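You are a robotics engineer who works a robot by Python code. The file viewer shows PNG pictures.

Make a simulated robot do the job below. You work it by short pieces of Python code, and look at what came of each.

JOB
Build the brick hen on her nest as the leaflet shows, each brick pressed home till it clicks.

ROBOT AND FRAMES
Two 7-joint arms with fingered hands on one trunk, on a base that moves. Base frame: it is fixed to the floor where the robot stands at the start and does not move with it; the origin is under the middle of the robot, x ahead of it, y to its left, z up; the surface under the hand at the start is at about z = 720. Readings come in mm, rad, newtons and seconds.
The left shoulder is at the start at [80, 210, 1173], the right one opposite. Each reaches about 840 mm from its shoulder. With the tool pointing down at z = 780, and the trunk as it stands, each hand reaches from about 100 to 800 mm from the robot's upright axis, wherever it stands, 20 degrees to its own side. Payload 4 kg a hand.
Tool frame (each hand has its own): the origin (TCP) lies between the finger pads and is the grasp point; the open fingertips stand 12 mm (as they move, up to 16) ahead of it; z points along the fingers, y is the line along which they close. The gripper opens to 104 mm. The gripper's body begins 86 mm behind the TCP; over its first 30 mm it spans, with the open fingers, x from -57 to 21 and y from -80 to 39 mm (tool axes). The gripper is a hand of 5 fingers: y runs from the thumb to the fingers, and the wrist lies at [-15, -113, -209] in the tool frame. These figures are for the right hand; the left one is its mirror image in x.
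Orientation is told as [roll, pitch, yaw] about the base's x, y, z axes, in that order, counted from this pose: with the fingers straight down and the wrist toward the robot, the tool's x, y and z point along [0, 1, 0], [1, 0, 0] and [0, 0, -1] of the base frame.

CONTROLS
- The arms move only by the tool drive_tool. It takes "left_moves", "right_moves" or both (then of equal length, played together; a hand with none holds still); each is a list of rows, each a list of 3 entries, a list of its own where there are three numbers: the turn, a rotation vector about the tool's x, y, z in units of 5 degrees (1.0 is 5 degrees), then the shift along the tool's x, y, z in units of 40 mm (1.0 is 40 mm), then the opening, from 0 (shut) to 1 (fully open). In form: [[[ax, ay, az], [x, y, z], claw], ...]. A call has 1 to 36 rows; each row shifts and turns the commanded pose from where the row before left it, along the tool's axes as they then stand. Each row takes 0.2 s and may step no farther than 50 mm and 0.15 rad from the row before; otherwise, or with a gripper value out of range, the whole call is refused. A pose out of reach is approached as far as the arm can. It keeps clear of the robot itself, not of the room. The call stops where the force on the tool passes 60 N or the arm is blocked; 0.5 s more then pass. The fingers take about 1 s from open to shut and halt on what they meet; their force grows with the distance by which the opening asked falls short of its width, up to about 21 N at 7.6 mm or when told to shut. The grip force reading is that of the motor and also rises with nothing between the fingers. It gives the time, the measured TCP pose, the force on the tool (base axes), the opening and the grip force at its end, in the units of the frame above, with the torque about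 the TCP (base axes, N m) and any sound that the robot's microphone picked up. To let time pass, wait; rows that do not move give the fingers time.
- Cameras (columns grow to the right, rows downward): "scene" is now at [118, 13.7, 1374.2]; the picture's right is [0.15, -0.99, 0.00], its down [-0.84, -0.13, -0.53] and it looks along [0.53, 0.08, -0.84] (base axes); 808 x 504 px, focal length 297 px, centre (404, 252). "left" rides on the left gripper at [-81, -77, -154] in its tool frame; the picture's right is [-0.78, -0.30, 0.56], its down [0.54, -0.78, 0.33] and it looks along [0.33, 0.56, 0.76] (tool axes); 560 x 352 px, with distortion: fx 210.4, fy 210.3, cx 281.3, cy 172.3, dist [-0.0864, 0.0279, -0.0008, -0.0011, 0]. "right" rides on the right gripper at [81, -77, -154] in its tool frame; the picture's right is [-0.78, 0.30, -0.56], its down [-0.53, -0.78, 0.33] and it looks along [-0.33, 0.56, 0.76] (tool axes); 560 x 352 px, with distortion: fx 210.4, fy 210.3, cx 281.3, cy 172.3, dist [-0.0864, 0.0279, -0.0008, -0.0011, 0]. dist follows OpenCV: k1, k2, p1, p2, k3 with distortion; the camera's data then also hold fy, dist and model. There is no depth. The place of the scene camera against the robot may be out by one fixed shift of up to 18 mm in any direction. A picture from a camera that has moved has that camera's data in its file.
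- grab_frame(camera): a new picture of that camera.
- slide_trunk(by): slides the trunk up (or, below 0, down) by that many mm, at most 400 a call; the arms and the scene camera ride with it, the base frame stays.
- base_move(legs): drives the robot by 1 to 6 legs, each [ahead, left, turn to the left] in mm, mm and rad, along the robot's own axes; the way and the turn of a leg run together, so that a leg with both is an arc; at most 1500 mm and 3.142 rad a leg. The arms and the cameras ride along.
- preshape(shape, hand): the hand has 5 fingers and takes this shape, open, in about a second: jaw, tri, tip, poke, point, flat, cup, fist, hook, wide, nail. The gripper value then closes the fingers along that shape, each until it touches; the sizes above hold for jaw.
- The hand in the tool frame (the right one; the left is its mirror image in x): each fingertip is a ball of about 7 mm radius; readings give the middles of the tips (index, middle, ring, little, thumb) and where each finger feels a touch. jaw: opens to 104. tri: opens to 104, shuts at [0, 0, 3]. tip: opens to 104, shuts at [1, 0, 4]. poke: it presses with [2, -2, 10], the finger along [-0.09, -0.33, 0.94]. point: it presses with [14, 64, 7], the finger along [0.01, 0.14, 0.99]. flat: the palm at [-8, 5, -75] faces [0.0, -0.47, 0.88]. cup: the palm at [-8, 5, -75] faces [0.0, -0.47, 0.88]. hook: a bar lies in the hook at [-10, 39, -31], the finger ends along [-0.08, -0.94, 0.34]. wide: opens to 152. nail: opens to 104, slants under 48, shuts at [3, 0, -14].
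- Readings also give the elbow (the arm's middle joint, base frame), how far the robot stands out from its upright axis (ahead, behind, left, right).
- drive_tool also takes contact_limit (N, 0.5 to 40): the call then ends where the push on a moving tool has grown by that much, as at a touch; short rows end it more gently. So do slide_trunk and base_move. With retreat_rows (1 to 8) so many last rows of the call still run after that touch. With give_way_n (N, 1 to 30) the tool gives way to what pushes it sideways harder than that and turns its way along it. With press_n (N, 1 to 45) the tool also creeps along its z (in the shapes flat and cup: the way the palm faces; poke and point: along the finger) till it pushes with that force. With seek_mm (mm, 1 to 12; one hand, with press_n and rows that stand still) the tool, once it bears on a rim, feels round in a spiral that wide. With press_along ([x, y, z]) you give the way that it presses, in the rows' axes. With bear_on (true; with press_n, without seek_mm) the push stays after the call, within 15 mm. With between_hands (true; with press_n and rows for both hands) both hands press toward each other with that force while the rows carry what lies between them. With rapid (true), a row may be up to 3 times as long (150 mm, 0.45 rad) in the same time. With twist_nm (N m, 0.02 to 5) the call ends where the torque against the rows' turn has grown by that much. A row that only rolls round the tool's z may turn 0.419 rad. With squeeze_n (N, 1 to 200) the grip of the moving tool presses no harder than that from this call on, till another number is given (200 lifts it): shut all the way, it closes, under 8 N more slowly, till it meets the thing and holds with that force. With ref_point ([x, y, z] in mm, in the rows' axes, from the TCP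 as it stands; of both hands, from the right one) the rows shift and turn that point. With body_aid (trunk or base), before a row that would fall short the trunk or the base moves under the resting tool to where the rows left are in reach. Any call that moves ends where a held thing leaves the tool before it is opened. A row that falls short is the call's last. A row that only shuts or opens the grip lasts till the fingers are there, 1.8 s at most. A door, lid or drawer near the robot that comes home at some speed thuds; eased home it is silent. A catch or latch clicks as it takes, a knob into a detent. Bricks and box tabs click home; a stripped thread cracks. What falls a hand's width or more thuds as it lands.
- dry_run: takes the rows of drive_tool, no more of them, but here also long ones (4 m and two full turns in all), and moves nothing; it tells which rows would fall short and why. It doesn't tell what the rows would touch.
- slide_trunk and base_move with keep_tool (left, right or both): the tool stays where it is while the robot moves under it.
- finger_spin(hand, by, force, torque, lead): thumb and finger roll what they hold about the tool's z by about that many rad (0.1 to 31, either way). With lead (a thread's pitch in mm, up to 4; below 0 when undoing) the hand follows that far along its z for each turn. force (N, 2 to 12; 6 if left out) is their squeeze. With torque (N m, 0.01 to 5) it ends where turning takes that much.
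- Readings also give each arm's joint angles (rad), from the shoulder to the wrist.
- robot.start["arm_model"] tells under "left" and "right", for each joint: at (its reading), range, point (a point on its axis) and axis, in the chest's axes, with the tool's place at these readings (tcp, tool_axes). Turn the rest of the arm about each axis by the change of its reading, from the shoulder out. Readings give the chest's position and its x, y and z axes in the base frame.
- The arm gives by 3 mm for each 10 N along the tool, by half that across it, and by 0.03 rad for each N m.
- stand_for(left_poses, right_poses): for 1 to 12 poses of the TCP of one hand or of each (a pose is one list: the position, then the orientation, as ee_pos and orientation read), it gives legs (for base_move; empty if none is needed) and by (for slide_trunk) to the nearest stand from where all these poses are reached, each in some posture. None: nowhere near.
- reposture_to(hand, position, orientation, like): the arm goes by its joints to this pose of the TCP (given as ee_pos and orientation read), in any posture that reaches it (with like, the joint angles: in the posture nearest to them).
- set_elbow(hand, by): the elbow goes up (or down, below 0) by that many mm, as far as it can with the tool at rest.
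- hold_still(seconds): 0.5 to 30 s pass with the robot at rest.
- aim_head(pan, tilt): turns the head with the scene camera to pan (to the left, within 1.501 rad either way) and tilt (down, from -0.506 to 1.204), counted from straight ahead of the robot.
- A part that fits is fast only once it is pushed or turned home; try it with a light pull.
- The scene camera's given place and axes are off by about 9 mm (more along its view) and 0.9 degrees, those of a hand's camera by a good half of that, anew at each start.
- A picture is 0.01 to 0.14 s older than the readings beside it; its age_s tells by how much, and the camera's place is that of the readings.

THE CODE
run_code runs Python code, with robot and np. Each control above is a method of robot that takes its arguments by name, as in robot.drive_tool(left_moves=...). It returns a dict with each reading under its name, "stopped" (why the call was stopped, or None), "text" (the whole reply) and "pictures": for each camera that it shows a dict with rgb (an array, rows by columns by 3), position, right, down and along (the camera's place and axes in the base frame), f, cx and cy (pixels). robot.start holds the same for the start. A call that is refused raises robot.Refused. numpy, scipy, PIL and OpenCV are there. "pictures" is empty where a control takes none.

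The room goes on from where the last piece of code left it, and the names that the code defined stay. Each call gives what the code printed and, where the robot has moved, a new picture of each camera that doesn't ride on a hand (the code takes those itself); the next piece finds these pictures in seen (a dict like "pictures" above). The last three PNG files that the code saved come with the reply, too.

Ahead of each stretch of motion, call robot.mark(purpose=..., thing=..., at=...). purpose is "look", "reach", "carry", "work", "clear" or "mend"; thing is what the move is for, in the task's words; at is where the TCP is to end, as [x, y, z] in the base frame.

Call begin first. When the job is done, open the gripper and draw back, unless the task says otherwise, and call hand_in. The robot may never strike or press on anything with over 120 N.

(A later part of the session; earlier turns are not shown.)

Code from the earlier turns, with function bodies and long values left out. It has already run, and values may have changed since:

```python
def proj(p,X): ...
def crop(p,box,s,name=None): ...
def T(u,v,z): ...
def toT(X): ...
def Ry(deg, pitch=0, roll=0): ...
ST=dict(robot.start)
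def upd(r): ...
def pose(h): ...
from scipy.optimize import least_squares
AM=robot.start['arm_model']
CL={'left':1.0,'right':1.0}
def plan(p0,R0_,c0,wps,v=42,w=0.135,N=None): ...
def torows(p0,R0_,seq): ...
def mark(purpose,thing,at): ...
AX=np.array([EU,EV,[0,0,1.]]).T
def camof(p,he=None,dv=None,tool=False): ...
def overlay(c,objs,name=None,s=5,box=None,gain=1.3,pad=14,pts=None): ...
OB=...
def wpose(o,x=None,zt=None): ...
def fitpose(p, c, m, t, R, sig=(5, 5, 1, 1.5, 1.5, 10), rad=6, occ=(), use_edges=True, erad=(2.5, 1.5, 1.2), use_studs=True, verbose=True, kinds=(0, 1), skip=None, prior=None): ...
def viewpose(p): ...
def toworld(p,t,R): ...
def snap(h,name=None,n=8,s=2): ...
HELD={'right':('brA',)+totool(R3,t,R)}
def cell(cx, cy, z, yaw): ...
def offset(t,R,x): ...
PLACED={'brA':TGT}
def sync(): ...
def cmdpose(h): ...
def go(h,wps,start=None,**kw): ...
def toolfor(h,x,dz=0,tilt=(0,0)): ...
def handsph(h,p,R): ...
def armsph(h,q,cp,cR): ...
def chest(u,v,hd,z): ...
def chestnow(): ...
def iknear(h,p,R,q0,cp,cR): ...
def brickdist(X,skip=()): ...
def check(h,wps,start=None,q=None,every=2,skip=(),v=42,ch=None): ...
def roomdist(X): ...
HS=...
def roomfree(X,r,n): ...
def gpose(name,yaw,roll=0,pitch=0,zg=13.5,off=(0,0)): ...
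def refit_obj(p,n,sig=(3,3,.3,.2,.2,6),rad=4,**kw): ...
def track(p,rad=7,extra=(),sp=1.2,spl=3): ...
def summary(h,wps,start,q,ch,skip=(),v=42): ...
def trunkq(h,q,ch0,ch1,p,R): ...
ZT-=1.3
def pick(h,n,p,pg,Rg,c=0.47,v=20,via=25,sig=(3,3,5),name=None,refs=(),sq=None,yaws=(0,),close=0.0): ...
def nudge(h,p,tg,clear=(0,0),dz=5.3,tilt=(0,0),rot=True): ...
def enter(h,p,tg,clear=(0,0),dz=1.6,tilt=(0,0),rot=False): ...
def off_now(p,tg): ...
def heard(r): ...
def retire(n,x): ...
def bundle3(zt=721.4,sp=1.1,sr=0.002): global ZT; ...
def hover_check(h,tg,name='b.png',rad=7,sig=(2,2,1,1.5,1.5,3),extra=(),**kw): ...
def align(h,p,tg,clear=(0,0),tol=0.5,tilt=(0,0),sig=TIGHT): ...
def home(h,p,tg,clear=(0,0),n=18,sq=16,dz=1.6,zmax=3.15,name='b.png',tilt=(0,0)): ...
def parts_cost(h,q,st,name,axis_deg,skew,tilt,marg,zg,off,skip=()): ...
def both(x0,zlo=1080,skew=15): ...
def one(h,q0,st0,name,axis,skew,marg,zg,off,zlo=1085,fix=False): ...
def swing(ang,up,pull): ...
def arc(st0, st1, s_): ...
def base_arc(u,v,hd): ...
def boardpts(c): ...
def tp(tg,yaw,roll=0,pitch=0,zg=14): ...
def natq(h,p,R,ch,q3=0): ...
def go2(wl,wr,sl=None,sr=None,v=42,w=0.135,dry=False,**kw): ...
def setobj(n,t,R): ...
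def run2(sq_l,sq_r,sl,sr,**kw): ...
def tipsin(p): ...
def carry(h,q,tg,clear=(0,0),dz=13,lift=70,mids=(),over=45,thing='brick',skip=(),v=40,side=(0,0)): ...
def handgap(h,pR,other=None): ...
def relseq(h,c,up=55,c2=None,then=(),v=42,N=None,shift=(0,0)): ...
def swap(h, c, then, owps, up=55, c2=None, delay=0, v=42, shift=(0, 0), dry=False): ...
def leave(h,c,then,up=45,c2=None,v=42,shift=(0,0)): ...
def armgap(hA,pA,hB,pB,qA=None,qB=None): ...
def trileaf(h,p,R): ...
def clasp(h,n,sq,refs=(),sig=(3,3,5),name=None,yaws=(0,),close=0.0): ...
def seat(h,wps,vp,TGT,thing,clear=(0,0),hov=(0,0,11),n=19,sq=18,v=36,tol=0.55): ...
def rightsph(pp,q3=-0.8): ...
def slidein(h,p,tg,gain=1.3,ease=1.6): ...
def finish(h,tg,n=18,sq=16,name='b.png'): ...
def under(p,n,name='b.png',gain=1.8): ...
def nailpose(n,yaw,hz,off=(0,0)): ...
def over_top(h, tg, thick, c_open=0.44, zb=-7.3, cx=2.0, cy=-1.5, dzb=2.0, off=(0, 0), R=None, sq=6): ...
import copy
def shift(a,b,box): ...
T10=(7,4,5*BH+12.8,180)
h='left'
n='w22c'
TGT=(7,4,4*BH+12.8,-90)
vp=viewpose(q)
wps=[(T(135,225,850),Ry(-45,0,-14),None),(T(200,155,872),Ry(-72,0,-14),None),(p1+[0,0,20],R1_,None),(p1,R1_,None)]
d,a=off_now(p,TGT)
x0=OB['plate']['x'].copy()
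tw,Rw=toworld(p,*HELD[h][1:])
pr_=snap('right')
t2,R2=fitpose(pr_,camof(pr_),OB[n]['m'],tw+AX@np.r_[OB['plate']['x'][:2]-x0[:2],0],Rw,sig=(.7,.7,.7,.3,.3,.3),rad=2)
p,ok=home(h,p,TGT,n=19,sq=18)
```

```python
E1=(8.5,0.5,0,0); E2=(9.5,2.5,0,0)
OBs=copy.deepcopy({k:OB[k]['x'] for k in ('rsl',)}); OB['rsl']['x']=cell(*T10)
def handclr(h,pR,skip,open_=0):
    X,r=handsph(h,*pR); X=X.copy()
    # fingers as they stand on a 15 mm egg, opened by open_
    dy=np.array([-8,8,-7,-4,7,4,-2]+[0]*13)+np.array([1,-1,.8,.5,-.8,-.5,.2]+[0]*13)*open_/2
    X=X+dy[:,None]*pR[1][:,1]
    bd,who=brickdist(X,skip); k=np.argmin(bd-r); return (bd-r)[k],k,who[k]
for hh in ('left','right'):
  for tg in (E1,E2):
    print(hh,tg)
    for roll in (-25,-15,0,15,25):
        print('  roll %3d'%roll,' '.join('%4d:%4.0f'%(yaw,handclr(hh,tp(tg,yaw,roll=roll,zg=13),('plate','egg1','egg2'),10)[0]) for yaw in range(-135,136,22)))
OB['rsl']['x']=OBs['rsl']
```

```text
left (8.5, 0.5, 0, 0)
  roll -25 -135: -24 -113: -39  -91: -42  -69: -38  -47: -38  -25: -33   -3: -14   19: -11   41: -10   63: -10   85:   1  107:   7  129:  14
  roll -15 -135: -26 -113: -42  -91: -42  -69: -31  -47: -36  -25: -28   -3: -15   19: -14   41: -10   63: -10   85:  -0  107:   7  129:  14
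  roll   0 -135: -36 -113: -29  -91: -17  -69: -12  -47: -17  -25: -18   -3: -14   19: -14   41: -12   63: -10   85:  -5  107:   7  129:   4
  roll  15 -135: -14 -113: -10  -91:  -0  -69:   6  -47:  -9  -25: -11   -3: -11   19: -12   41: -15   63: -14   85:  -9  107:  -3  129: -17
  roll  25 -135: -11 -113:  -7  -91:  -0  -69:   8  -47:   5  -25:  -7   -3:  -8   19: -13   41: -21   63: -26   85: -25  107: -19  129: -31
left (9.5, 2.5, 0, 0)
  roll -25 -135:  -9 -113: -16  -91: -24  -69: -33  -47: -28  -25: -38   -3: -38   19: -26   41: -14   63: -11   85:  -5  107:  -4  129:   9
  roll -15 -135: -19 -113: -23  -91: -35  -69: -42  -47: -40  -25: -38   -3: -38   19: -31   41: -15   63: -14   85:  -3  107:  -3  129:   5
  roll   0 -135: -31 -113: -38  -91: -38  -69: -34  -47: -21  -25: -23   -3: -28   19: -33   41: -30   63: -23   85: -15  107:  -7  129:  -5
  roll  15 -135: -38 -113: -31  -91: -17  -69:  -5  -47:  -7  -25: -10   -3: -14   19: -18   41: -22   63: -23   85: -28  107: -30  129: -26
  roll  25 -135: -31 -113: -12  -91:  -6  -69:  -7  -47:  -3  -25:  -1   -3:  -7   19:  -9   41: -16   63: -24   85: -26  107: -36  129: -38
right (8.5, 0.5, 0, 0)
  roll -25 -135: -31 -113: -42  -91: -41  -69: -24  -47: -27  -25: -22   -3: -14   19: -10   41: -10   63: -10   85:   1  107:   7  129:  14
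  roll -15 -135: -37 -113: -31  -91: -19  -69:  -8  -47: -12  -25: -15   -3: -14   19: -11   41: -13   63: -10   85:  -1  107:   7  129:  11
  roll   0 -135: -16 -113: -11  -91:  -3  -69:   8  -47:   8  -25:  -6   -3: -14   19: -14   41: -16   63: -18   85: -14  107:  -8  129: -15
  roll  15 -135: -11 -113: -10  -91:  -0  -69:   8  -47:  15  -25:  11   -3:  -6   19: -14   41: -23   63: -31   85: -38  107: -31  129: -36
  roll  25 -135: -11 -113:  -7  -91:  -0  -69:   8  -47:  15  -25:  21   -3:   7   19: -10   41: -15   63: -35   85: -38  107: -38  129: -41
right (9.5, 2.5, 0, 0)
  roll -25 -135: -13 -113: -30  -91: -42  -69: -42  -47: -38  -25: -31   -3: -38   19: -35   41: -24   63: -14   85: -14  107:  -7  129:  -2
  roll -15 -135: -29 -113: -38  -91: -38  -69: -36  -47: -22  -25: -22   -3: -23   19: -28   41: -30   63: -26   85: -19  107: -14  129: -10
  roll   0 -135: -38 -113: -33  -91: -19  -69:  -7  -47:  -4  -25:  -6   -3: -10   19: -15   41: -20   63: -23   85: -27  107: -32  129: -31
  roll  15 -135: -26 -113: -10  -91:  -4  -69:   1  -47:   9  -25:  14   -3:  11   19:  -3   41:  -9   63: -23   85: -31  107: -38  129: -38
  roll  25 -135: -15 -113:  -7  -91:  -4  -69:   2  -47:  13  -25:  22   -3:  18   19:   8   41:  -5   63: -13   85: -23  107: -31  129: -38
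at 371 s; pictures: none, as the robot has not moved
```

```python
def eggsearch(h,roll,starts,marg=32,zg=13,lim=0.2,show=2,prefer=None):
    o=OB['egg2']['x']; tgt=T(o[0],o[1],ZT+zg); rg=np.array(AM[h]['range']); nh=len(HS)
    lo=np.r_[rg[:,0]+lim,340,-400,-80,1085]; hi=np.r_[rg[:,1]-lim,1000,10,80,1460]; lo[3]=0.45
    H=lambda z:np.maximum(0,z)
    def parts(x):
        cp,cR=chest(*x[7:]); X,r,p,R,pts=armsph(h,x[:7],cp,cR); return X,r,p,R,pts
    def f(x):
        X,r,p,R,pts=parts(x); a,b,c=roomfree(X,r,nh); st=x[7:]; hd=np.radians(st[2]); col=st[1]-55*np.cos(hd)+100*abs(np.sin(hd)); bd,_=brickdist(X[2:nh],('egg2',))
        return np.r_[(p+R[:,2]*3-tgt)/1.5,H(abs(R[2,1])-np.sin(np.radians(6)))*100,(R[2,0]-np.sin(np.radians(roll)))*40,H(marg-a)/8,H(marg-b)/8,H(8-c)/2,H(8-bd+r[2:nh])/2,H(col+50)/3,0.08*(x[:7]-[0,.7,0,1.1,0,-1,0]),(x[7:]-(prefer or [400,-60,0,1200]))/[1500,1000,200,1000]]
    out=[]
    for x0 in starts:
        s=least_squares(f,np.clip(x0,lo+1e-3,hi-1e-3),bounds=(lo,hi),x_scale=[1]*7+[200,200,30,200],max_nfev=60); out.append((s.cost,s.x))
    out.sort(key=lambda a:a[0])
    for cst,x in out[:show]:
        X,r,p,R,pts=parts(x); a,b,c=roomfree(X,r,nh); RT=AX.T@R
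        print('%s roll %d cost %.2f stand %s err %.0f hand %.0f(%d) arm %.0f wall %.0f yaw %.0f roll %.0f pitch %.0f\n     q %s el %s wr %s'%(h,roll,cst,np.round(x[7:]),np.linalg.norm(p+R[:,2]*3-tgt),a[:nh].min(),a[:nh].argmin(),a[nh:].min(),b.min(),np.degrees(np.arctan2(-RT[0,1],RT[1,1])),np.degrees(np.arcsin(R[2,0])),np.degrees(np.arcsin(R[2,1])),x[:7].round(2),toT(pts[3]).round(),toT(pts[5]).round()))
    return out
print(Ry(0,0,15)[2,0])
rng=np.random.default_rng(1)
import time; t0=time.time()
SR=eggsearch('right',18,[np.r_[rng.normal([0,.9,.8,.9,0,-1,0],[.5,.2,1,.3,1,.4,1.2]),rng.uniform(450,750),-40,rng.uniform(10,60),1200] for _ in range(8)],show=3)
print(time.time()-t0)
SL=eggsearch('left',15,[np.r_[rng.normal([0,.9,-1,.9,1,-1,-1],[.5,.2,1,.3,1,.4,1.2]),350,-30,rng.uniform(-50,10),1200] for _ in range(8)],show=3)
```

```text
0.25881904510252074
right roll 18 cost 3.61 stand [ 340. -102.   57. 1208.] err 1 hand 53(18) arm 15 wall 66 yaw 81 roll 17 pitch -6
     q [ 0.57  1.25  2.37  0.45 -1.55 -1.19 -1.57] el [ 256.  376. 1127.] wr [261. 615. 944.]
right roll 18 cost 3.61 stand [ 340. -102.   57. 1208.] err 1 hand 53(18) arm 15 wall 66 yaw 81 roll 17 pitch -6
     q [ 0.57  1.25  2.37  0.45 -1.55 -1.19 -1.57] el [ 256.  376. 1127.] wr [261. 615. 944.]
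right roll 18 cost 63.60 stand [ 402.  -85.   46. 1230.] err 0 hand 25(18) arm -29 wall 98 yaw 51 roll 18 pitch 6
     q [-0.07  0.87  1.47  0.75 -0.09 -1.03 -1.22] el [ 303.  256. 1035.] wr [313. 532. 919.]
10.31201434135437
left roll 15 cost 0.03 stand [ 340.  -43.   -5. 1106.] err 0 hand 40(18) arm 32 wall 129 yaw -101 roll 15 pitch 6
     q [ 0.73  1.01 -1.12  0.86  1.66 -1.38 -1.85] el [-27. 242. 939.] wr [ 18. 539. 930.]
left roll 15 cost 0.03 stand [ 340.   -5.   -3. 1178.] err 0 hand 32(18) arm 32 wall 107 yaw -99 roll 15 pitch 5
     q [ 0.81  0.97 -1.47  0.9   1.84 -1.13 -1.92] el [ -49.  250. 1007.] wr [ 22. 532. 932.]
left roll 15 cost 0.04 stand [ 340.  -24.   -8. 1208.] err 0 hand 43(13) arm 32 wall 125 yaw -104 roll 15 pitch 6
     q [ 0.79  1.04 -1.67  0.67  2.17 -1.15 -2.19] el [ -31.  279. 1059.] wr [ 18. 546. 930.]
at 371 s; pictures: none, as the robot has not moved
```

```python
ch=chestnow(); ql=np.array(ST['left_joint angles']); sl=cmdpose('left'); al=pose('left')
RE=Ry(-100,4,16)
WL=(T(-5,345,835),Ry(-90,2,10))
print('to wait'); wl=[(al[0]+[0,0,45],al[1],0),(T(110,215,885),Ry(-88,0,-5),0),(WL[0],WL[1],0)]
qw=check('left',wl,every=2,skip=list(PLACED))
gr=gpose('rsl',126.4,zg=14,off=(-2,0)); pr=tp(T10,0)
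qb=summary('right',[(T(200,70,925),Ry(95),0),(gr[0]+[0,0,100],gr[1],0),(gr[0],gr[1],0)],cmdpose('right'),np.array(ST['right_joint angles']),ch,['rsl'])
for z in (0,70,130): print(armgap('left',WL,'right',(gr[0]+[0,0,z],gr[1]),qA=qw,qB=qb))
print(armgap('left',WL,'right',(pr[0]+[0,0,40],pr[1]),qA=qw))
st=(340,-28,0,1229); ch2=chest(*st); dshift=AX@[20,203,0]
ge=(T(158.4,552.4,ZT+13)-RE[:,2]*3,RE); print('reach')
qe=check('left',[(ge[0]+AX@[-50,5,60],RE,0),(ge[0]+[0,0,25],RE,0),(ge[0],RE,0)],start=(WL[0]+dshift,WL[1]),q=qw,ch=ch2,every=1,skip=['egg2'])
for s_ in np.linspace(0,1,6):
    X,r,a,b,pts=armsph('left',qw,*chest(320+20*s_,-231+203*s_,0,1229)); print(np.round([x.min() for x in roomfree(X,r,len(HS))]))
```

```text
to wait
1 [195. 142. 874.] err 0 hand 179(10) arm 213 wall 41 tab 157 brick 147(2 plate) q [ 0.97  1.02 -1.62  1.58  1.69 -1.31 -0.96] el [-115.  -30. 1073.]
3 [135. 196. 880.] err 0 hand 140(10) arm 200 wall 31 tab 162 brick 153(2 plate) q [ 1.    1.08 -1.55  1.44  1.72 -1.35 -1.15] el [-125.  -31. 1088.]
5 [ 78. 253. 867.] err 0 hand 90(10) arm 189 wall 35 tab 149 brick 156(2 plate) q [ 0.95  1.1  -1.47  1.18  1.75 -1.36 -1.42] el [-121.  -20. 1093.]
7 [ 25. 311. 848.] err 0 hand 51(12) arm 194 wall 50 tab 130 brick 178(2 plate) q [ 0.85  1.12 -1.39  0.83  1.81 -1.36 -1.75] el [-106.    6. 1096.]
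9 [ -5. 345. 835.] err 0 hand 47(3) arm 204 wall 41 tab 118 brick 203(2 plate) q [ 0.73  1.15 -1.32  0.54  1.86 -1.37 -1.98] el [ -88.   32. 1102.]
    err 0 leaf 186 wall 191 brick 27 body 76 lim 0.31(j6) step 0.21 q [-0.85  0.89 -0.3   0.35  0.94 -1.11 -1.52] el [ 364.   -5. 1028.]
(np.float64(130.0), (np.int64(6), np.int64(17)))
(np.float64(127.0), (np.int64(20), np.int64(17)))
(np.float64(84.0), (np.int64(32), np.int64(13)))
(np.float64(112.0), (np.int64(29), np.int64(18)))
reach
0 [ 34. 550. 827.] err 0 hand 78(13) arm 128 wall 77 tab 111 brick 96(2 blue) q [ 0.75  1.11 -1.33  0.6   1.85 -1.35 -1.99] el [ -66.  235. 1094.]
1 [ 67. 552. 813.] err 0 hand 76(15) arm 101 wall 101 tab 97 brick 79(4 blue) q [ 0.71  1.08 -1.33  0.62  1.85 -1.31 -2.03] el [ -55.  239. 1083.]
2 [103. 554. 797.] err 0 hand 60(18) arm 70 wall 116 tab 80 brick 64(4 blue) q [ 0.65  1.03 -1.32  0.61  1.86 -1.27 -2.1 ] el [ -40.  244. 1072.]
3 [137. 554. 776.] err 0 hand 33(18) arm 38 wall 131 tab 60 brick 63(4 blue) q [ 0.6   0.99 -1.33  0.62  1.85 -1.2  -2.08] el [ -25.  248. 1062.]
4 [156. 552. 751.] err 0 hand 28(18) arm 19 wall 147 tab 35 brick 66(4 blue) q [ 0.53  0.95 -1.32  0.56  1.86 -1.15 -2.12] el [  -9.  251. 1053.]
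5 [158. 552. 737.] err 0 hand 32(18) arm 16 wall 148 tab 21 brick 65(4 blue) q [ 0.49  0.94 -1.3   0.49  1.87 -1.15 -2.17] el [  -0.  255. 1050.]
[ 40.  45. 118.]
[ 20.  49. 118.]
[ 16.  53. 118.]
[ 34.  57. 118.]
[ 57.  61. 118.]
[ 86.  65. 118.]
at 371 s; pictures: scene
```

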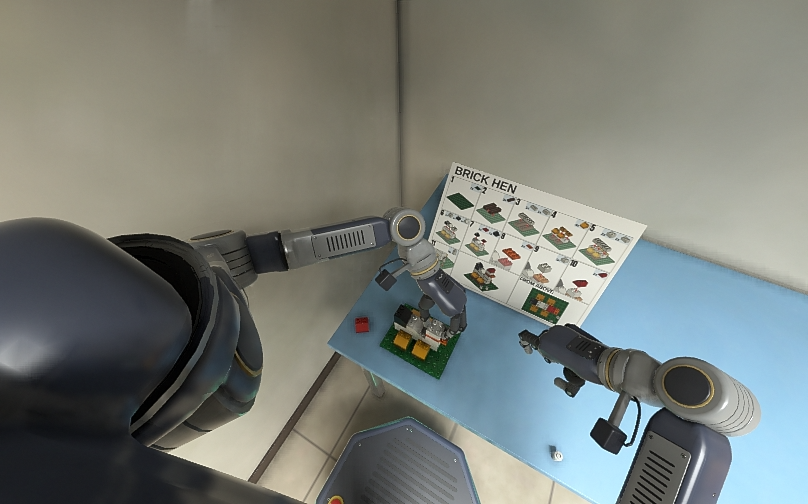

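```python
WL=(T(-14,340,835),Ry(-87,2,10))
gr=gpose('rsl',126.4,zg=13.5,off=(-2,0))
wl=[(T(120,210,883),Ry(-85,0,-5),0.45),(WL[0],WL[1],0.38)]
wr=[(T(220,70,915),Ry(98),0.52),(gr[0]+AX@[12,0,115],Ry(124),0.52),(gr[0]+[0,0,45],gr[1],0.52)]
CL['right']=0.5
swap('left',0.46,wl,wr,up=42,delay=8,dry=True)
```

```text
err 0 leaf 55 wall 30 brick 174 body 196 lim 0.57(j4) step 0.18 q [ 0.78  1.13 -1.33  0.6   1.84 -1.35 -1.93] el [ -96.   20. 1099.]
    err 0 leaf 203 wall 191 brick 30 body 82 lim 0.29(j6) step 0.24 q [-0.81  0.86 -0.32  0.58  0.88 -1.23 -1.37] el [ 377.   -4. 1019.]
  rows 20 gap between arms 86
at 371 s; pictures: scene
```

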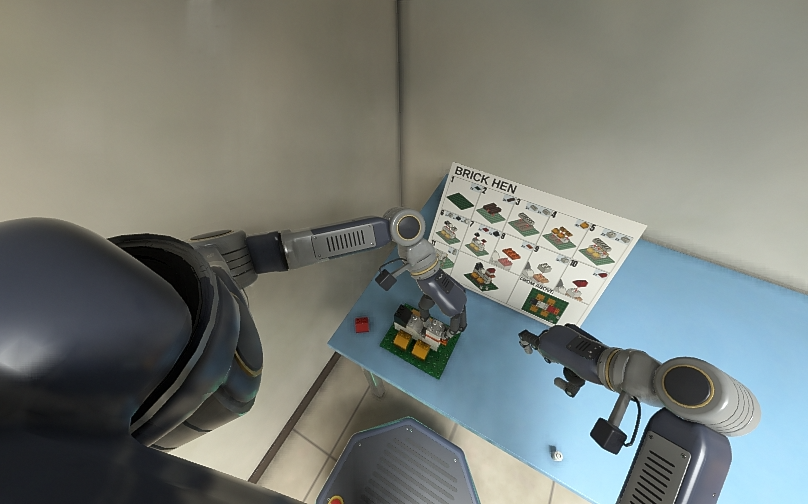

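```python
mark('reach','red slope (comb)',gr[0])
r=upd(robot.preshape(shape='tip',hand='right')); CL['right']=min(1.0,ST['right_width']/104); print(ST['right_width'])
swap('left',0.46,wl,wr,up=42,delay=8)
h='right'; n='rsl'
p=snap(h); track(p,6); refit_obj(p,n,sig=(4,4,.3,.2,.2,5),rad=5)
overlay(camof(p),[(OB[n]['m'],wpose(OB[n]))],'a.png',s=7,pad=50,gain=1.3); crop(p,(0,0,560,352),2,'b.png')
```

```text
98.2
    err 0 leaf 55 wall 30 brick 174 body 196 lim 0.57(j4) step 0.18 q [ 0.78  1.13 -1.33  0.6   1.84 -1.35 -1.93] el [ -96.   20. 1099.]
    err 0 leaf 203 wall 191 brick 30 body 82 lim 0.29(j6) step 0.24 q [-0.81  0.86 -0.32  0.58  0.88 -1.23 -1.37] el [ 377.   -4. 1019.]
  rows 20 gap between arms 86
t 376.5 stopped None left T [-13.5 340.6 835.7] ori [  9.91  -1.95 -86.93] F [-0.1, 0.2, -0.2] M [0.0, 0.04, -0.02] w 39.6 gf 0.0 elbow [ -99.   16. 1096.] q [ 0.81  1.12 -1.31  0.66  1.8  -1.35 -1.9 ]
   > left joints allow a turn about the tool's z of: [0.698, -4.538]
   > right joints allow a turn about the tool's z of: [2.793, -0.349]
t 376.5 stopped None right T [ 39.6  76.1 785.6] ori [  0.    -0.4  126.67] F [-0.2, -0.8, 0.5] M [-0.02, 0.03, -0.01] w 53.8 gf 0.1 elbow [ 383.   -2. 1017.] q [-0.79  0.84 -0.37  0.62  0.91 -1.24 -1.35]
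   > left joints allow a turn about the tool's z of: [0.698, -4.538]
   > right joints allow a turn about the tool's z of: [2.793, -0.349]
  plate [1.8522e+02 1.1864e+02 0.0000e+00 1.5000e-01] moved [-1.13 -0.3   0.08] {'plate': 12, 'y1': 2} med 0.08 dv [ 0.2  0.  -0.9] [-0.02  0.01 -0.  ]
Traceback (most recent call last):
  File "code63", line 27, in refit_obj
    t,R=fitpose(p,camof(p),OB[n]['m'],*wpose(OB[n]),sig=sig,rad=rad,**kw); old=OB[n]['x'].copy(); OB[n]['x'][:2]=((t-O)@AX)[:2]; OB[n]['x'][3]=np.degrees(Rot.from_matrix(AX.T@R).as_euler('xyz')[2]); print('  ',n,OB[n]['x'].round(1),'was',old.round(1))
        ~~~~~~~^^^^^^^^^^^^^^^^^^^^^^^^^^^^^^^^^^^^^^^^^^^^^^^^^^^^^^^^^^
  File "code19", line 50, in fitpose
    if kind=='e': ed=edges(p,c,m,t,R,rr,occ,mask,kinds=kinds)
                     ~~~~~^^^^^^^^^^^^^^^^^^^^^^^^^^^^^^^^^^^
  File "code19", line 6, in edges
    o=R.T@(c['position']-t); P,Tn,Kd=samples(m,o,1.5,studs=False)
                                     ~~~~~~~^^^^^^^^^^^^^^^^^^^^^
  File "code13", line 49, in samples
    ok&=~((np.linalg.norm(Q[:,None,:2]-m['studs'][None,:,:2],axis=2).min(1)<SR+1)&(t>0))
                                                                            ~~^~
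TypeError: can only concatenate list (not "int") to list
at 376 s; pictures: scene
```

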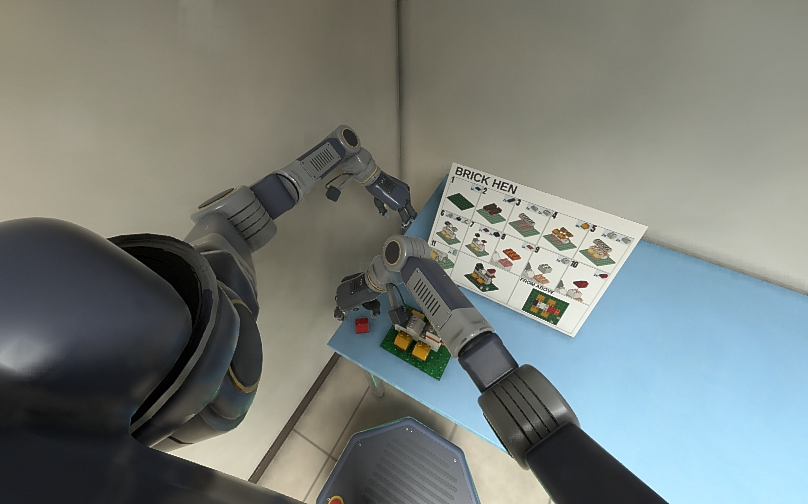

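```python
import types,dis,linecache,re
used=set()
def gl(co):
    for i in dis.get_instructions(co):
        if i.opname=='LOAD_GLOBAL': used.add(i.argval)
    for c_ in co.co_consts:
        if isinstance(c_,types.CodeType): gl(c_)
for k_,v_ in list(globals().items()):
    if isinstance(v_,types.FunctionType) and v_.__code__.co_filename.startswith('code'): gl(v_.__code__)
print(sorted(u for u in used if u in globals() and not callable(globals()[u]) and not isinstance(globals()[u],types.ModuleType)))
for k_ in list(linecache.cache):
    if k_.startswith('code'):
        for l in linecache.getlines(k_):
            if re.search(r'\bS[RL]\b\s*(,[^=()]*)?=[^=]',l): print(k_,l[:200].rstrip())
```

```text
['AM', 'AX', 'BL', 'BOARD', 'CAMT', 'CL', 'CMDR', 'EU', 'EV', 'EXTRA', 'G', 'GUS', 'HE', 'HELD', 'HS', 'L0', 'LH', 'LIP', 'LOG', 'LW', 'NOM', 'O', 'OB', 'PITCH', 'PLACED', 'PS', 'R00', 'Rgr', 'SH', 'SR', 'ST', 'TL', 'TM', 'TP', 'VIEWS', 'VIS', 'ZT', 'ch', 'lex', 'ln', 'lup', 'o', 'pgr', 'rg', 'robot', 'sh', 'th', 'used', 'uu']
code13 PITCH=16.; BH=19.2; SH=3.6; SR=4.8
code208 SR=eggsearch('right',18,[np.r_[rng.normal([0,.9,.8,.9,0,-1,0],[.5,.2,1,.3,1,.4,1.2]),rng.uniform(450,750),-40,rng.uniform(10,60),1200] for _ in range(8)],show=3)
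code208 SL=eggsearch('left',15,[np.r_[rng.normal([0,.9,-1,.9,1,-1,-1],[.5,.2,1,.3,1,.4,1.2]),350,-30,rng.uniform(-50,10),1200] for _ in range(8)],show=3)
at 376 s; pictures: none, as the robot has not moved
```

```python
EGR=SR; SR=4.8
for k_,v_ in list(globals().items()):
    if isinstance(v_,types.FunctionType) and v_.__code__.co_filename.startswith('code'):
        used=set(); gl(v_.__code__)
        if used&{'ch','sh','o','rg','uu'}: print(k_,used&{'ch','sh','o','rg','uu'})
p=snap(h); track(p,6); refit_obj(p,n,sig=(4,4,.3,.2,.2,5),rad=5)
overlay(camof(p),[(OB[n]['m'],wpose(OB[n]))],'a.png',s=7,pad=50,gain=1.3); crop(p,(0,0,560,352),2,'b.png')
```

```text
vis {'uu'}
Z {'o'}
both {'rg'}
one {'rg'}
swing {'sh'}
rightsph {'ch'}
  plate [1.8507e+02 1.1860e+02 0.0000e+00 1.5000e-01] moved [-0.15 -0.04 -0.  ] {'plate': 12, 'y1': 2} med 0.08 dv [ 0.   0.  -0.9] [-0.02  0.01 -0.  ]
  fit: studs 2 med 0.08 edges 119 med 0.14 d [-0.9  0.5 -0.1] [ 0.   0.  -0.5] sd [0.18 0.16 0.29] [0.19 0.2  0.59]
   rsl [ 41.6  75.7   0.  -54.1] was [ 41.8  74.7   0.  -53.6]
at 376 s; pictures: a.png, b.png
```

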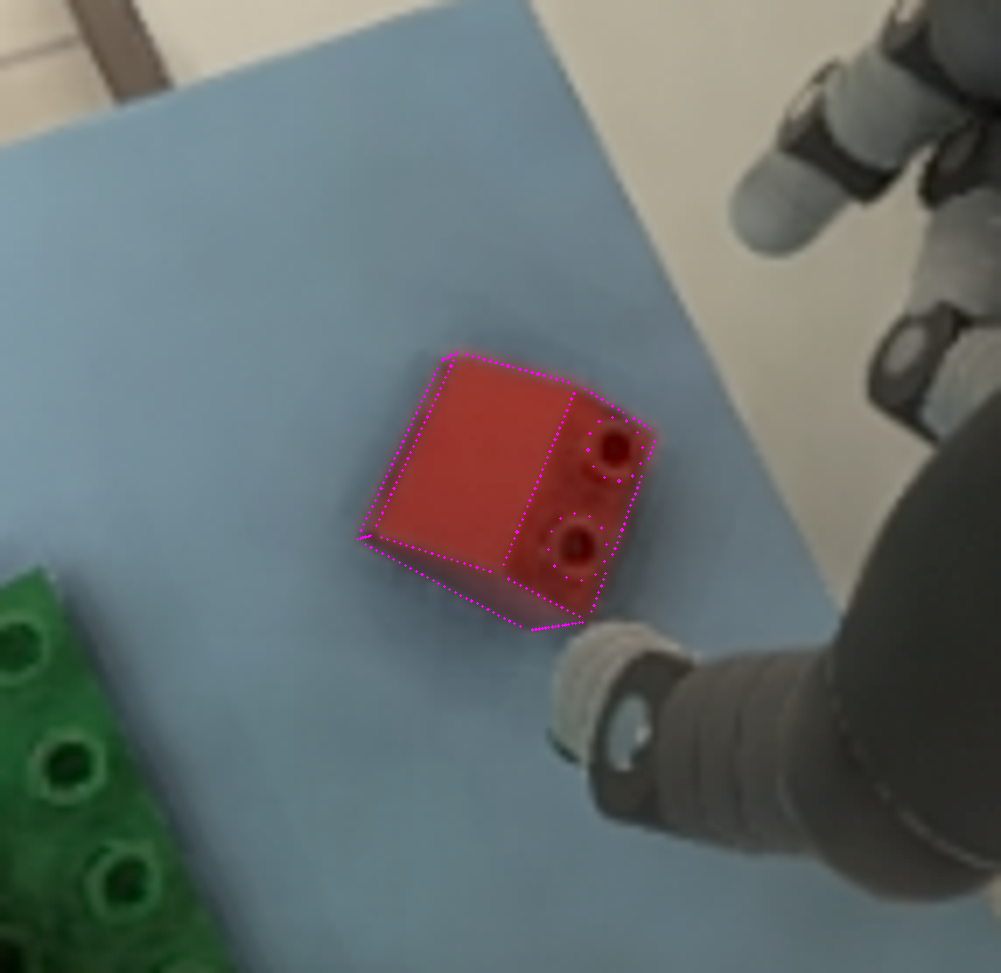

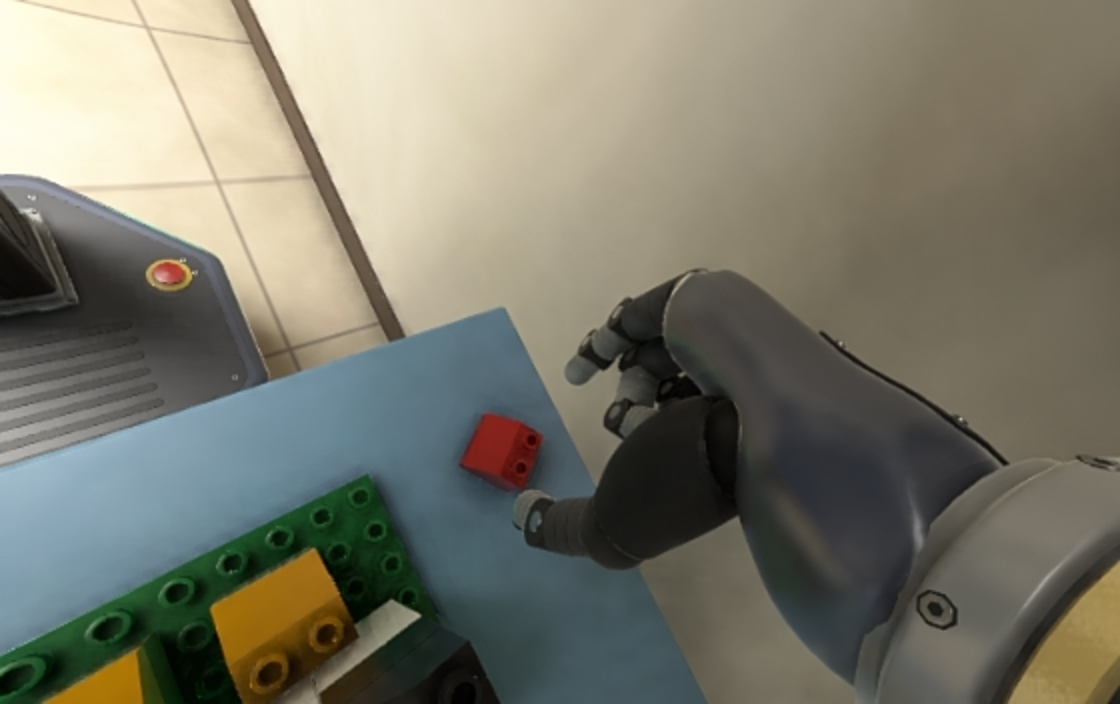

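```python
X0=OB[n]['x'].copy(); pg,Rg=gpose(n,OB[n]['x'][3]+180,zg=13.5,off=(-3,0))
summary(h,[(pg+[0,0,25],Rg,0),(pg,Rg,0)],viewpose(p),np.array(ST[h+'_joint angles']),chestnow(),[n])
d=robot.dry_run(right_moves=torows(*viewpose(p),plan(*viewpose(p),0.5,[(pg,Rg,0.47)]))); print(d['text'][:200])
assert 'every row' in d['text']
q=pick(h,n,p,pg,Rg,c=0.47,name='a.png',refs=('plate',),sq=11); tipsin(q)
```

```text
err 0 leaf 185 wall 190 brick 27 body 79 lim 0.35(j4) step 0.12 q [-0.84  0.88 -0.34  0.39  0.96 -1.11 -1.49] el [ 3.670e+02 -1.000e+00  1.024e+03]
every row is in reach
right fingertips at the last pose, as now bent (base frame): [[464.0, 409.0, 734.0], [482.0, 375.0, 785.0], [499.0, 376.0, 793.0], [509.0, 378.0, 799.0], [482.0, 342.0, 735.0]]
t 377.8 stopped None right T [ 39.2  79.  738.8] ori [-1.7000e-01 -6.0000e-02  1.2552e+02] F [0.0, -1.1, 1.0] M [0.02, -0.02, 0.02] w 48.3 gf 0.0 elbow [ 371.   -4. 1022.] q [-0.84  0.87 -0.34  0.42  0.95 -1.11 -1.48]
   > right joints allow a turn about the tool's z of: [2.443, -0.175]
t 379.1 stopped None right T [ 40.1  78.7 737.2] ori [-2.9000e-01 -6.0000e-02  1.2552e+02] F [0.3, -0.6, 0.5] M [0.01, 0.02, -0.02] w 27.7 gf 10.7 elbow [ 371.   -5. 1021.] q [-0.84  0.86 -0.34  0.42  0.95 -1.1  -1.48]
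   > right_touch: [[0.8, 14.5, 3.5], -, -, -, [-0.3, -18.4, 2.6]]
   > right joints allow a turn about the tool's z of: [2.443, -0.175]
   tips [[1.4, 18.8, 4.3], [-8.8, -2.9, -48.8], [-25.2, -7.1, -57.2], [-36.2, -8.4, -62.9], [0.4, -23.0, 2.9]]
{'plate': 11}
{'plate': 11}
  located: n 11 med 0.13 dv [-0.4 -0.   0. ] [-0.    0.02  0.17]
  fit: studs 2 med 0.19 edges 100 med 0.13 d [-0.1  2.3  0. ] [-0.2 -0.1  0.2] sd [0.23 0.26 0.37] [0.58 0.57 0.61]
  held rsl in tool [ 3.49 -2.15 15.8 ] world T [ 43.4  77.2 721.4] rpy [-1.900e-01 -5.000e-02 -5.383e+01]
  tips in brick [[-2.2, -21.0, 11.5], [-11.9, 0.7, 64.7], [-2.8, 20.8, 13.0]]
at 379 s; pictures: scene, a.png
```

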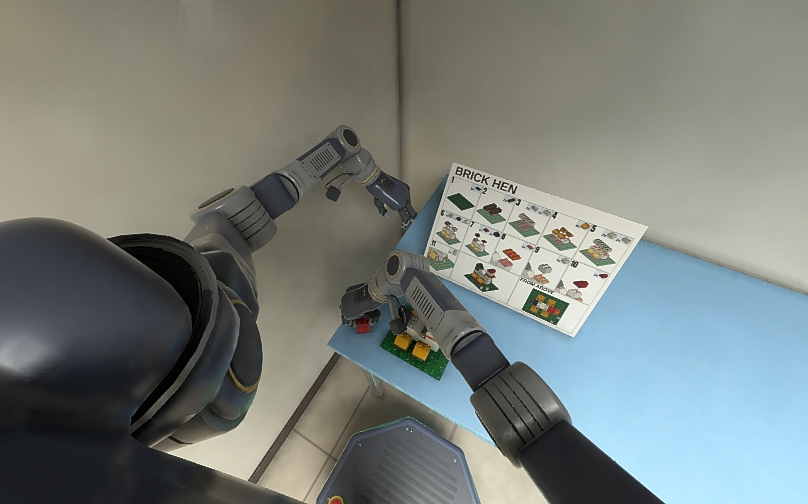

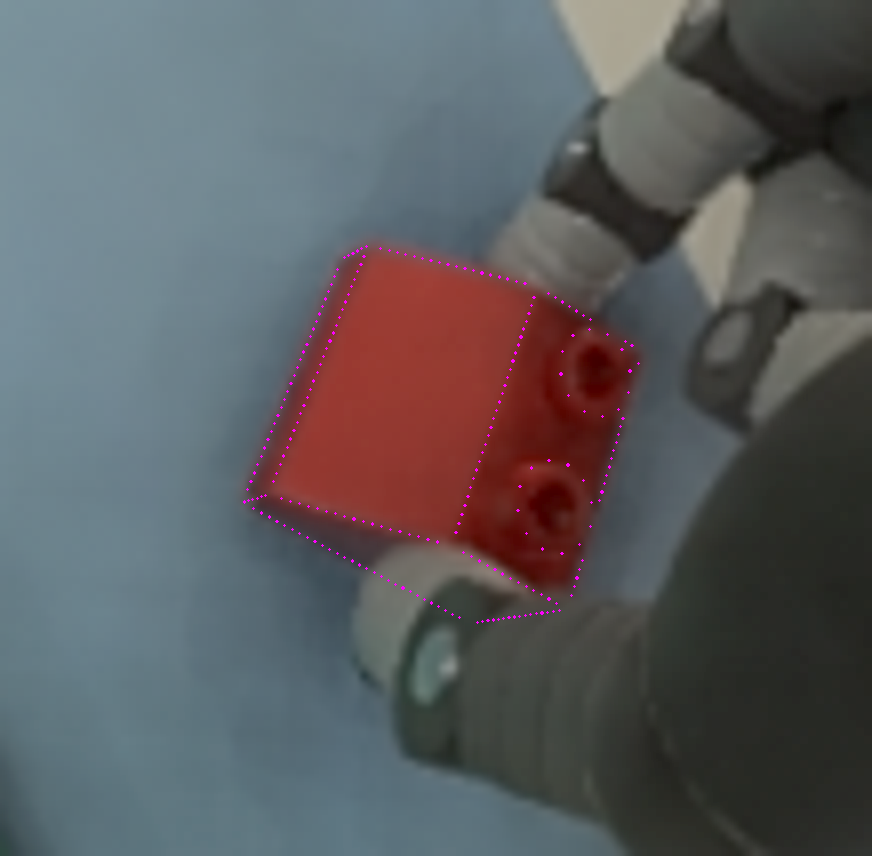

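```python
retire(n,X0); TGT=T10
wps,vp=carry(h,q,TGT,dz=11,lift=105,mids=[(T(110,92,885),Ry(70),None)],over=24)
print([toT(w[0]).round() for w in wps])
seq=plan(vp[0],vp[1],0,[(a,b,0) for a,b,c in wps]); qq=np.array(ST[h+'_joint angles']); B,rb=armsph('left',np.array(ST['left_joint angles']),*chestnow())[:2]; g=1e9
for a,R,_ in seq:
    qq=iknear(h,a,R,qq,*chestnow()); A,ra=armsph(h,qq,*chestnow())[:2]; g=min(g,(np.linalg.norm(A[:,None]-B[None],axis=2)-ra[:,None]-rb[None]).min())
print('gap',g,len(seq)); assert g>30
mark('carry','red slope (comb)',toolfor(h,cell(*TGT))[0])
go(h,wps,start=vp,v=36)
p=hover_check(h,TGT,name='a.png',sig=(.9,.9,.4,.7,1.5,2)); tipsin(p); print(off_now(p,TGT))
```

```text
err 0 leaf 190 wall 191 brick 31 body 57 lim 0.29(j6) step 0.17 q [-0.82  0.3  -0.31  1.69 -0.49 -1.67  1.01] el [ 479. -100.  937.]
    brick clearance (np.float64(7.250000000000025), 'w22c', array([220., 121., 863.]))
[array([ 40.,  79., 842.]), array([110.,  92., 885.]), array([220., 121., 887.]), array([220., 121., 873.]), array([220., 121., 863.])]
gap 109.94624670188563 21
t 384.0 stopped None right T [219.9 120.6 864.1] ori [-0.46  0.   -0.24] F [0.3, -0.1, -0.6] M [-0.02, -0.01, -0.01] w 26.8 gf 11.0 elbow [ 482. -102.  939.] q [-0.83  0.3  -0.3   1.69 -0.5  -1.67  1.  ]
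   > right_touch: [[0.8, 14.3, 4.3], -, -, -, [-0.3, -16.9, 2.3]]
   > right joints allow a turn about the tool's z of: [2.443, -4.363]
   err [-0.6 -0.2  0.7] [-0.12 -0.11 -0.09]
  plate [1.8456e+02 1.1743e+02 0.0000e+00 1.2000e-01] moved [-0.51 -1.17 -0.03] {'plate': 21, 'y1': 2, 'y4': 2, 'w23b': 1, 'wsl': 2, 'bsl': 2} med 0.11 dv [ 0.1  0.2 -0.3] [ 0.07  0.02 -0.  ]
  fit: studs 2 med 0.61 edges 85 med 0.14 d [0.1 0.  0.1] [ 0.1 -1.   0.4] sd [0.27 0.25 0.37] [0.61 1.01 0.63]
  held rsl in tool [ 3.61 -2.17 15.71] world T [216.5 118.7 848.1] rpy [-1.1000e-01 -9.4000e-01 -1.7941e+02]
  OFF target (u,v,z) [-0.1   1.19 11.55] rot [0.11 0.94 0.47]
  tips in brick [[-2.6, -20.2, 12.4], [-9.4, -0.9, 74.0], [-2.6, 20.9, 12.9]]
(array([-0.10297998,  1.19291536, 11.54777217]), array([0.10526279, 0.94441233, 0.47067213]))
at 384 s; pictures: scene, a.png
```

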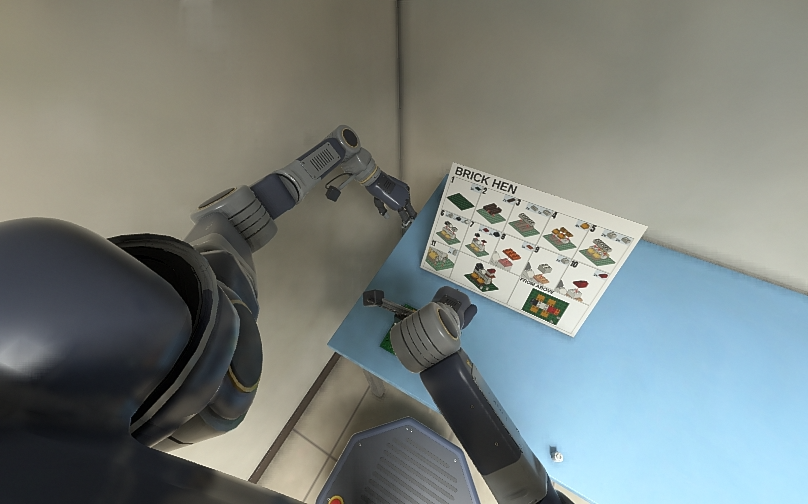

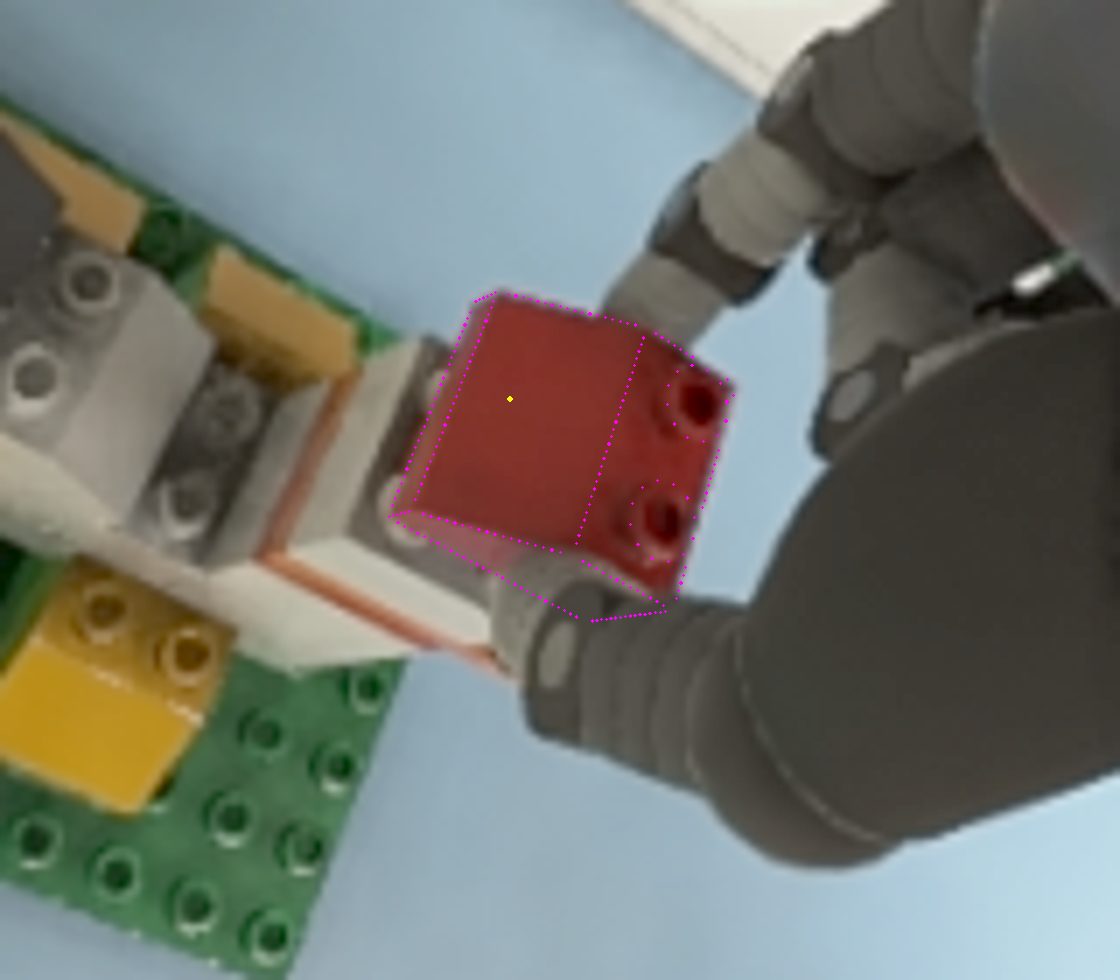

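```python
c=camof(p); cx,cy=proj(c,wpose(OB['redp'])[0]); box=(int(cx-40),int(cy-35),int(cx+35),int(cy+35))
crop(p,box,14,'a.png')
overlay(c,[(OB[j]['m'],wpose(OB[j])) for j in ('redp','orange','w22c')],'b.png',s=14,box=box,gain=1.0)
under(p,'w22c',name=None)
```

```text
fit: studs 0 med 0.00 edges 51 med 0.06 d [-0.2 -0.3  0. ] [-0.   0.   0.1] sd [0.21 0.19 0.05] [0.1  0.1  0.42]
  under w22c [-0.35  0.18  0.  ]
at 384 s; pictures: a.png, b.png
```

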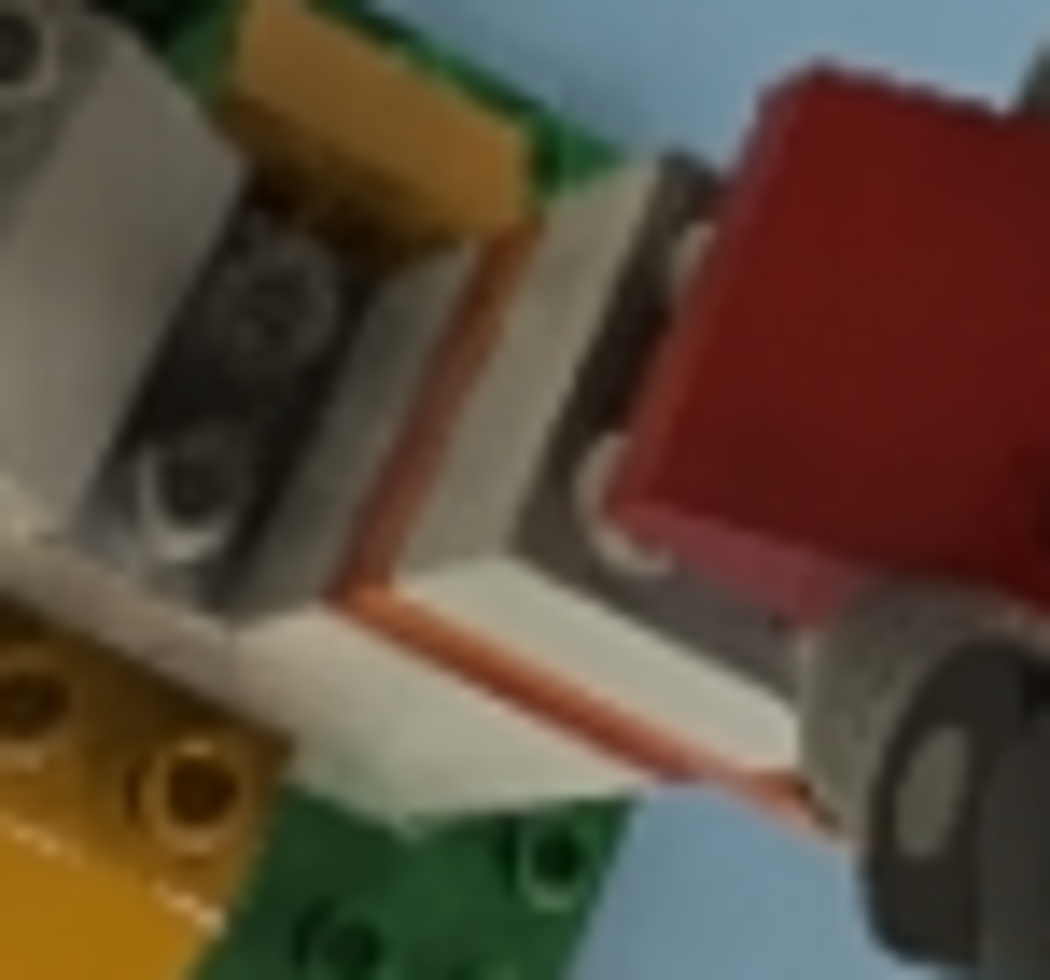

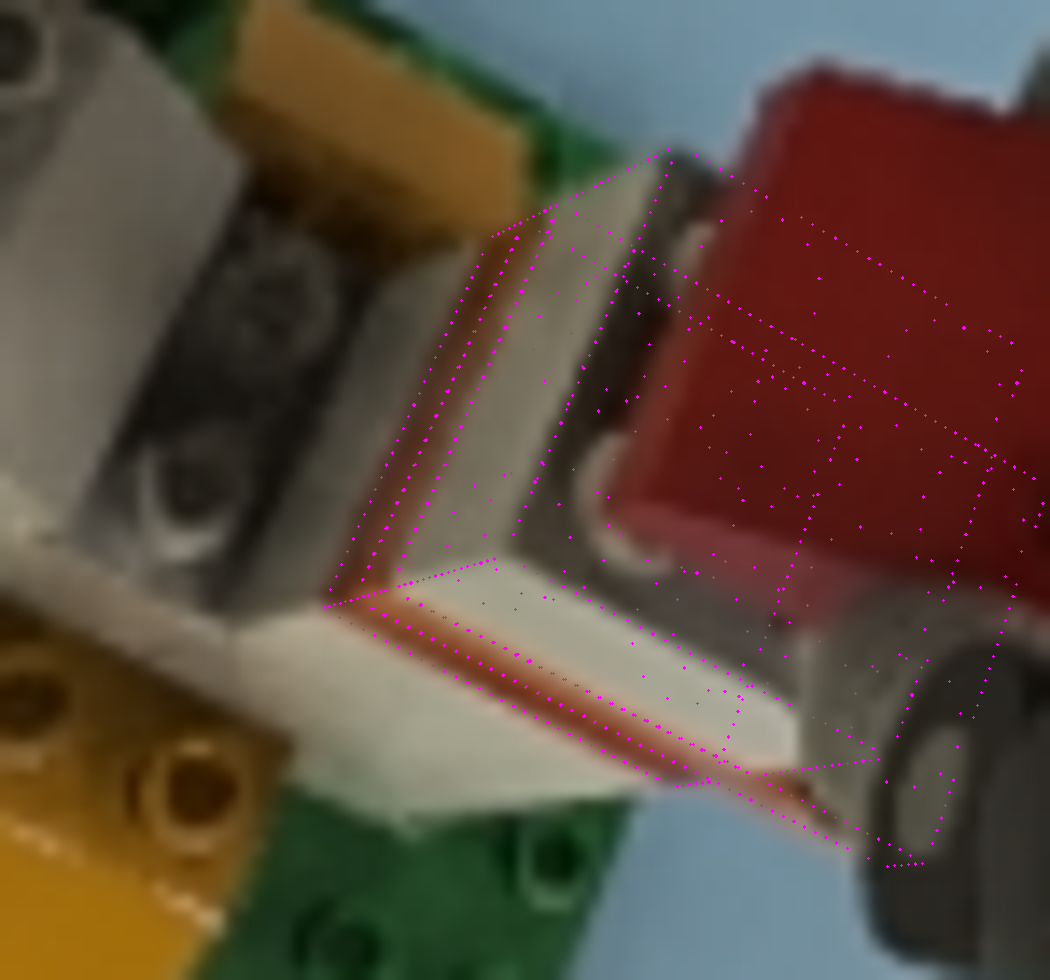

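```python
p=align(h,p,TGT,tol=0.5); print(off_now(p,TGT))
mark('work','red slope (comb)',toolfor(h,cell(*TGT))[0])
p,ok=home(h,p,TGT,n=18,sq=16); tipsin(p)
```

```text
t 384.8 stopped None right T [220.1 119.4 858.9] ori [-1.55  0.11 -0.76] F [-0.9, 0.1, 1.0] M [-0.02, -0.03, 0.01] w 26.8 gf 10.8 elbow [ 479. -102.  938.] q [-0.83  0.3  -0.31  1.67 -0.51 -1.68  1.02]
   > right_touch: [[1.1, 14.1, 4.2], -, -, -, [-0.3, -17.2, 3.1]]
   > right joints allow a turn about the tool's z of: [2.443, -4.363]
   err [ 0.3 -0.3  0.5] [ 0.09 -0.16  0.04]
  plate [1.8470e+02 1.1734e+02 0.0000e+00 1.4000e-01] moved [ 0.14 -0.09  0.02] {'plate': 21, 'y1': 2, 'y4': 2, 'w23b': 2, 'wsl': 2, 'bsl': 2} med 0.11 dv [-0.   0.   0.1] [ 0.13 -0.03 -0.  ]
  fit: studs 2 med 0.75 edges 86 med 0.16 d [0.2 0.1 0. ] [ 0.1 -0.1  0.1] sd [0.19 0.19 0.27] [0.45 0.54 0.55]
  held rsl in tool [ 3.77 -2.23 15.69] world T [216.8 117.2 843.2] rpy [ 3.000e-02  6.000e-02 -1.798e+02]
  OFF target (u,v,z) [ 0.06 -0.23  6.64] rot [-0.03 -0.06  0.06]
(array([ 0.05873338, -0.23250268,  6.63968688]), array([-0.02531693, -0.06258949,  0.06126822]))
t 385.7 stopped None right T [220.8 119.2 854.3] ori [-1.49  0.11 -0.7 ] F [-1.3, -0.6, 3.1] M [0.01, -0.01, 0.03] w 27.2 gf 10.9 elbow [ 481. -102.  935.] q [-0.83  0.3  -0.31  1.66 -0.51 -1.66  1.02]
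   > right_touch: [[0.2, 13.9, 4.2], -, -, -, [1.0, -17.7, 3.0]]
   > right joints allow a turn about the tool's z of: [2.443, -4.363]
  plate [1.8540e+02 1.1684e+02 0.0000e+00 8.0000e-02] moved [ 0.7  -0.5  -0.05] {'plate': 21, 'y1': 2, 'y4': 2, 'w23b': 2, 'wsl': 2, 'bsl': 2} med 0.10 dv [-0.1  0.1  0.3] [ 0.11 -0.03 -0.  ]
  fit: studs 2 med 0.73 edges 70 med 0.20 d [ 0.1 -0.2  0.1] [ 0.2 -0.3  0. ] sd [0.25 0.24 0.34] [0.53 0.81 0.58]
  held rsl in tool [ 3.87 -2.   15.59] world T [217.2 117.3 838.9] rpy [   0.24   -0.34 -179.74]
  OFF target (u,v,z) [-0.24  0.39  2.31] rot [-0.24  0.34  0.18]
t 386.8 stopped None right T [219.7 119.  850.1] ori [-1.03 -0.23 -0.64] F [-2.5, -1.2, 17.6] M [0.06, 0.1, -0.03] w 27.1 gf 15.6 elbow [ 483. -102.  938.] q [-0.83  0.29 -0.31  1.65 -0.51 -1.64  1.04]
   > right_touch: [[0.3, 14.0, 3.0], -, -, -, [-0.1, -17.1, 2.6]]
   > right joints allow a turn about the tool's z of: [2.443, -4.363]
   > heard: click
   tips [[0.0, 17.8, 4.2], [-7.6, -1.2, -58.0], [0.3, -21.5, 2.5]]
  plate [185.35 116.38   0.     0.22] moved [-0.05 -0.46  0.14] {'plate': 21, 'y1': 2, 'y4': 2, 'w23b': 2, 'wsl': 2, 'bsl': 2} med 0.10 dv [ 0.   0.1 -0.5] [ 0.07 -0.02 -0.  ]
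  fit: studs 2 med 0.29 edges 61 med 0.26 d [-0.6  0.6  2. ] [ 0.9 -1.   0.6] sd [0.58 0.65 0.96] [1.17 1.32 0.88]
  held rsl in tool [ 3.2  -2.54 13.6 ] world T [216.8 116.6 835.9] rpy [   0.84   -1.78 -179.06]
  OFF target (u,v,z) [-0.57  0.12 -0.63] rot [-0.86  1.77  0.73]
CLICK
  tips in brick [[-3.3, -20.1, 10.0], [-7.3, 0.3, 72.1], [-1.8, 19.2, 10.8]]
at 387 s; pictures: scene, b.png
```

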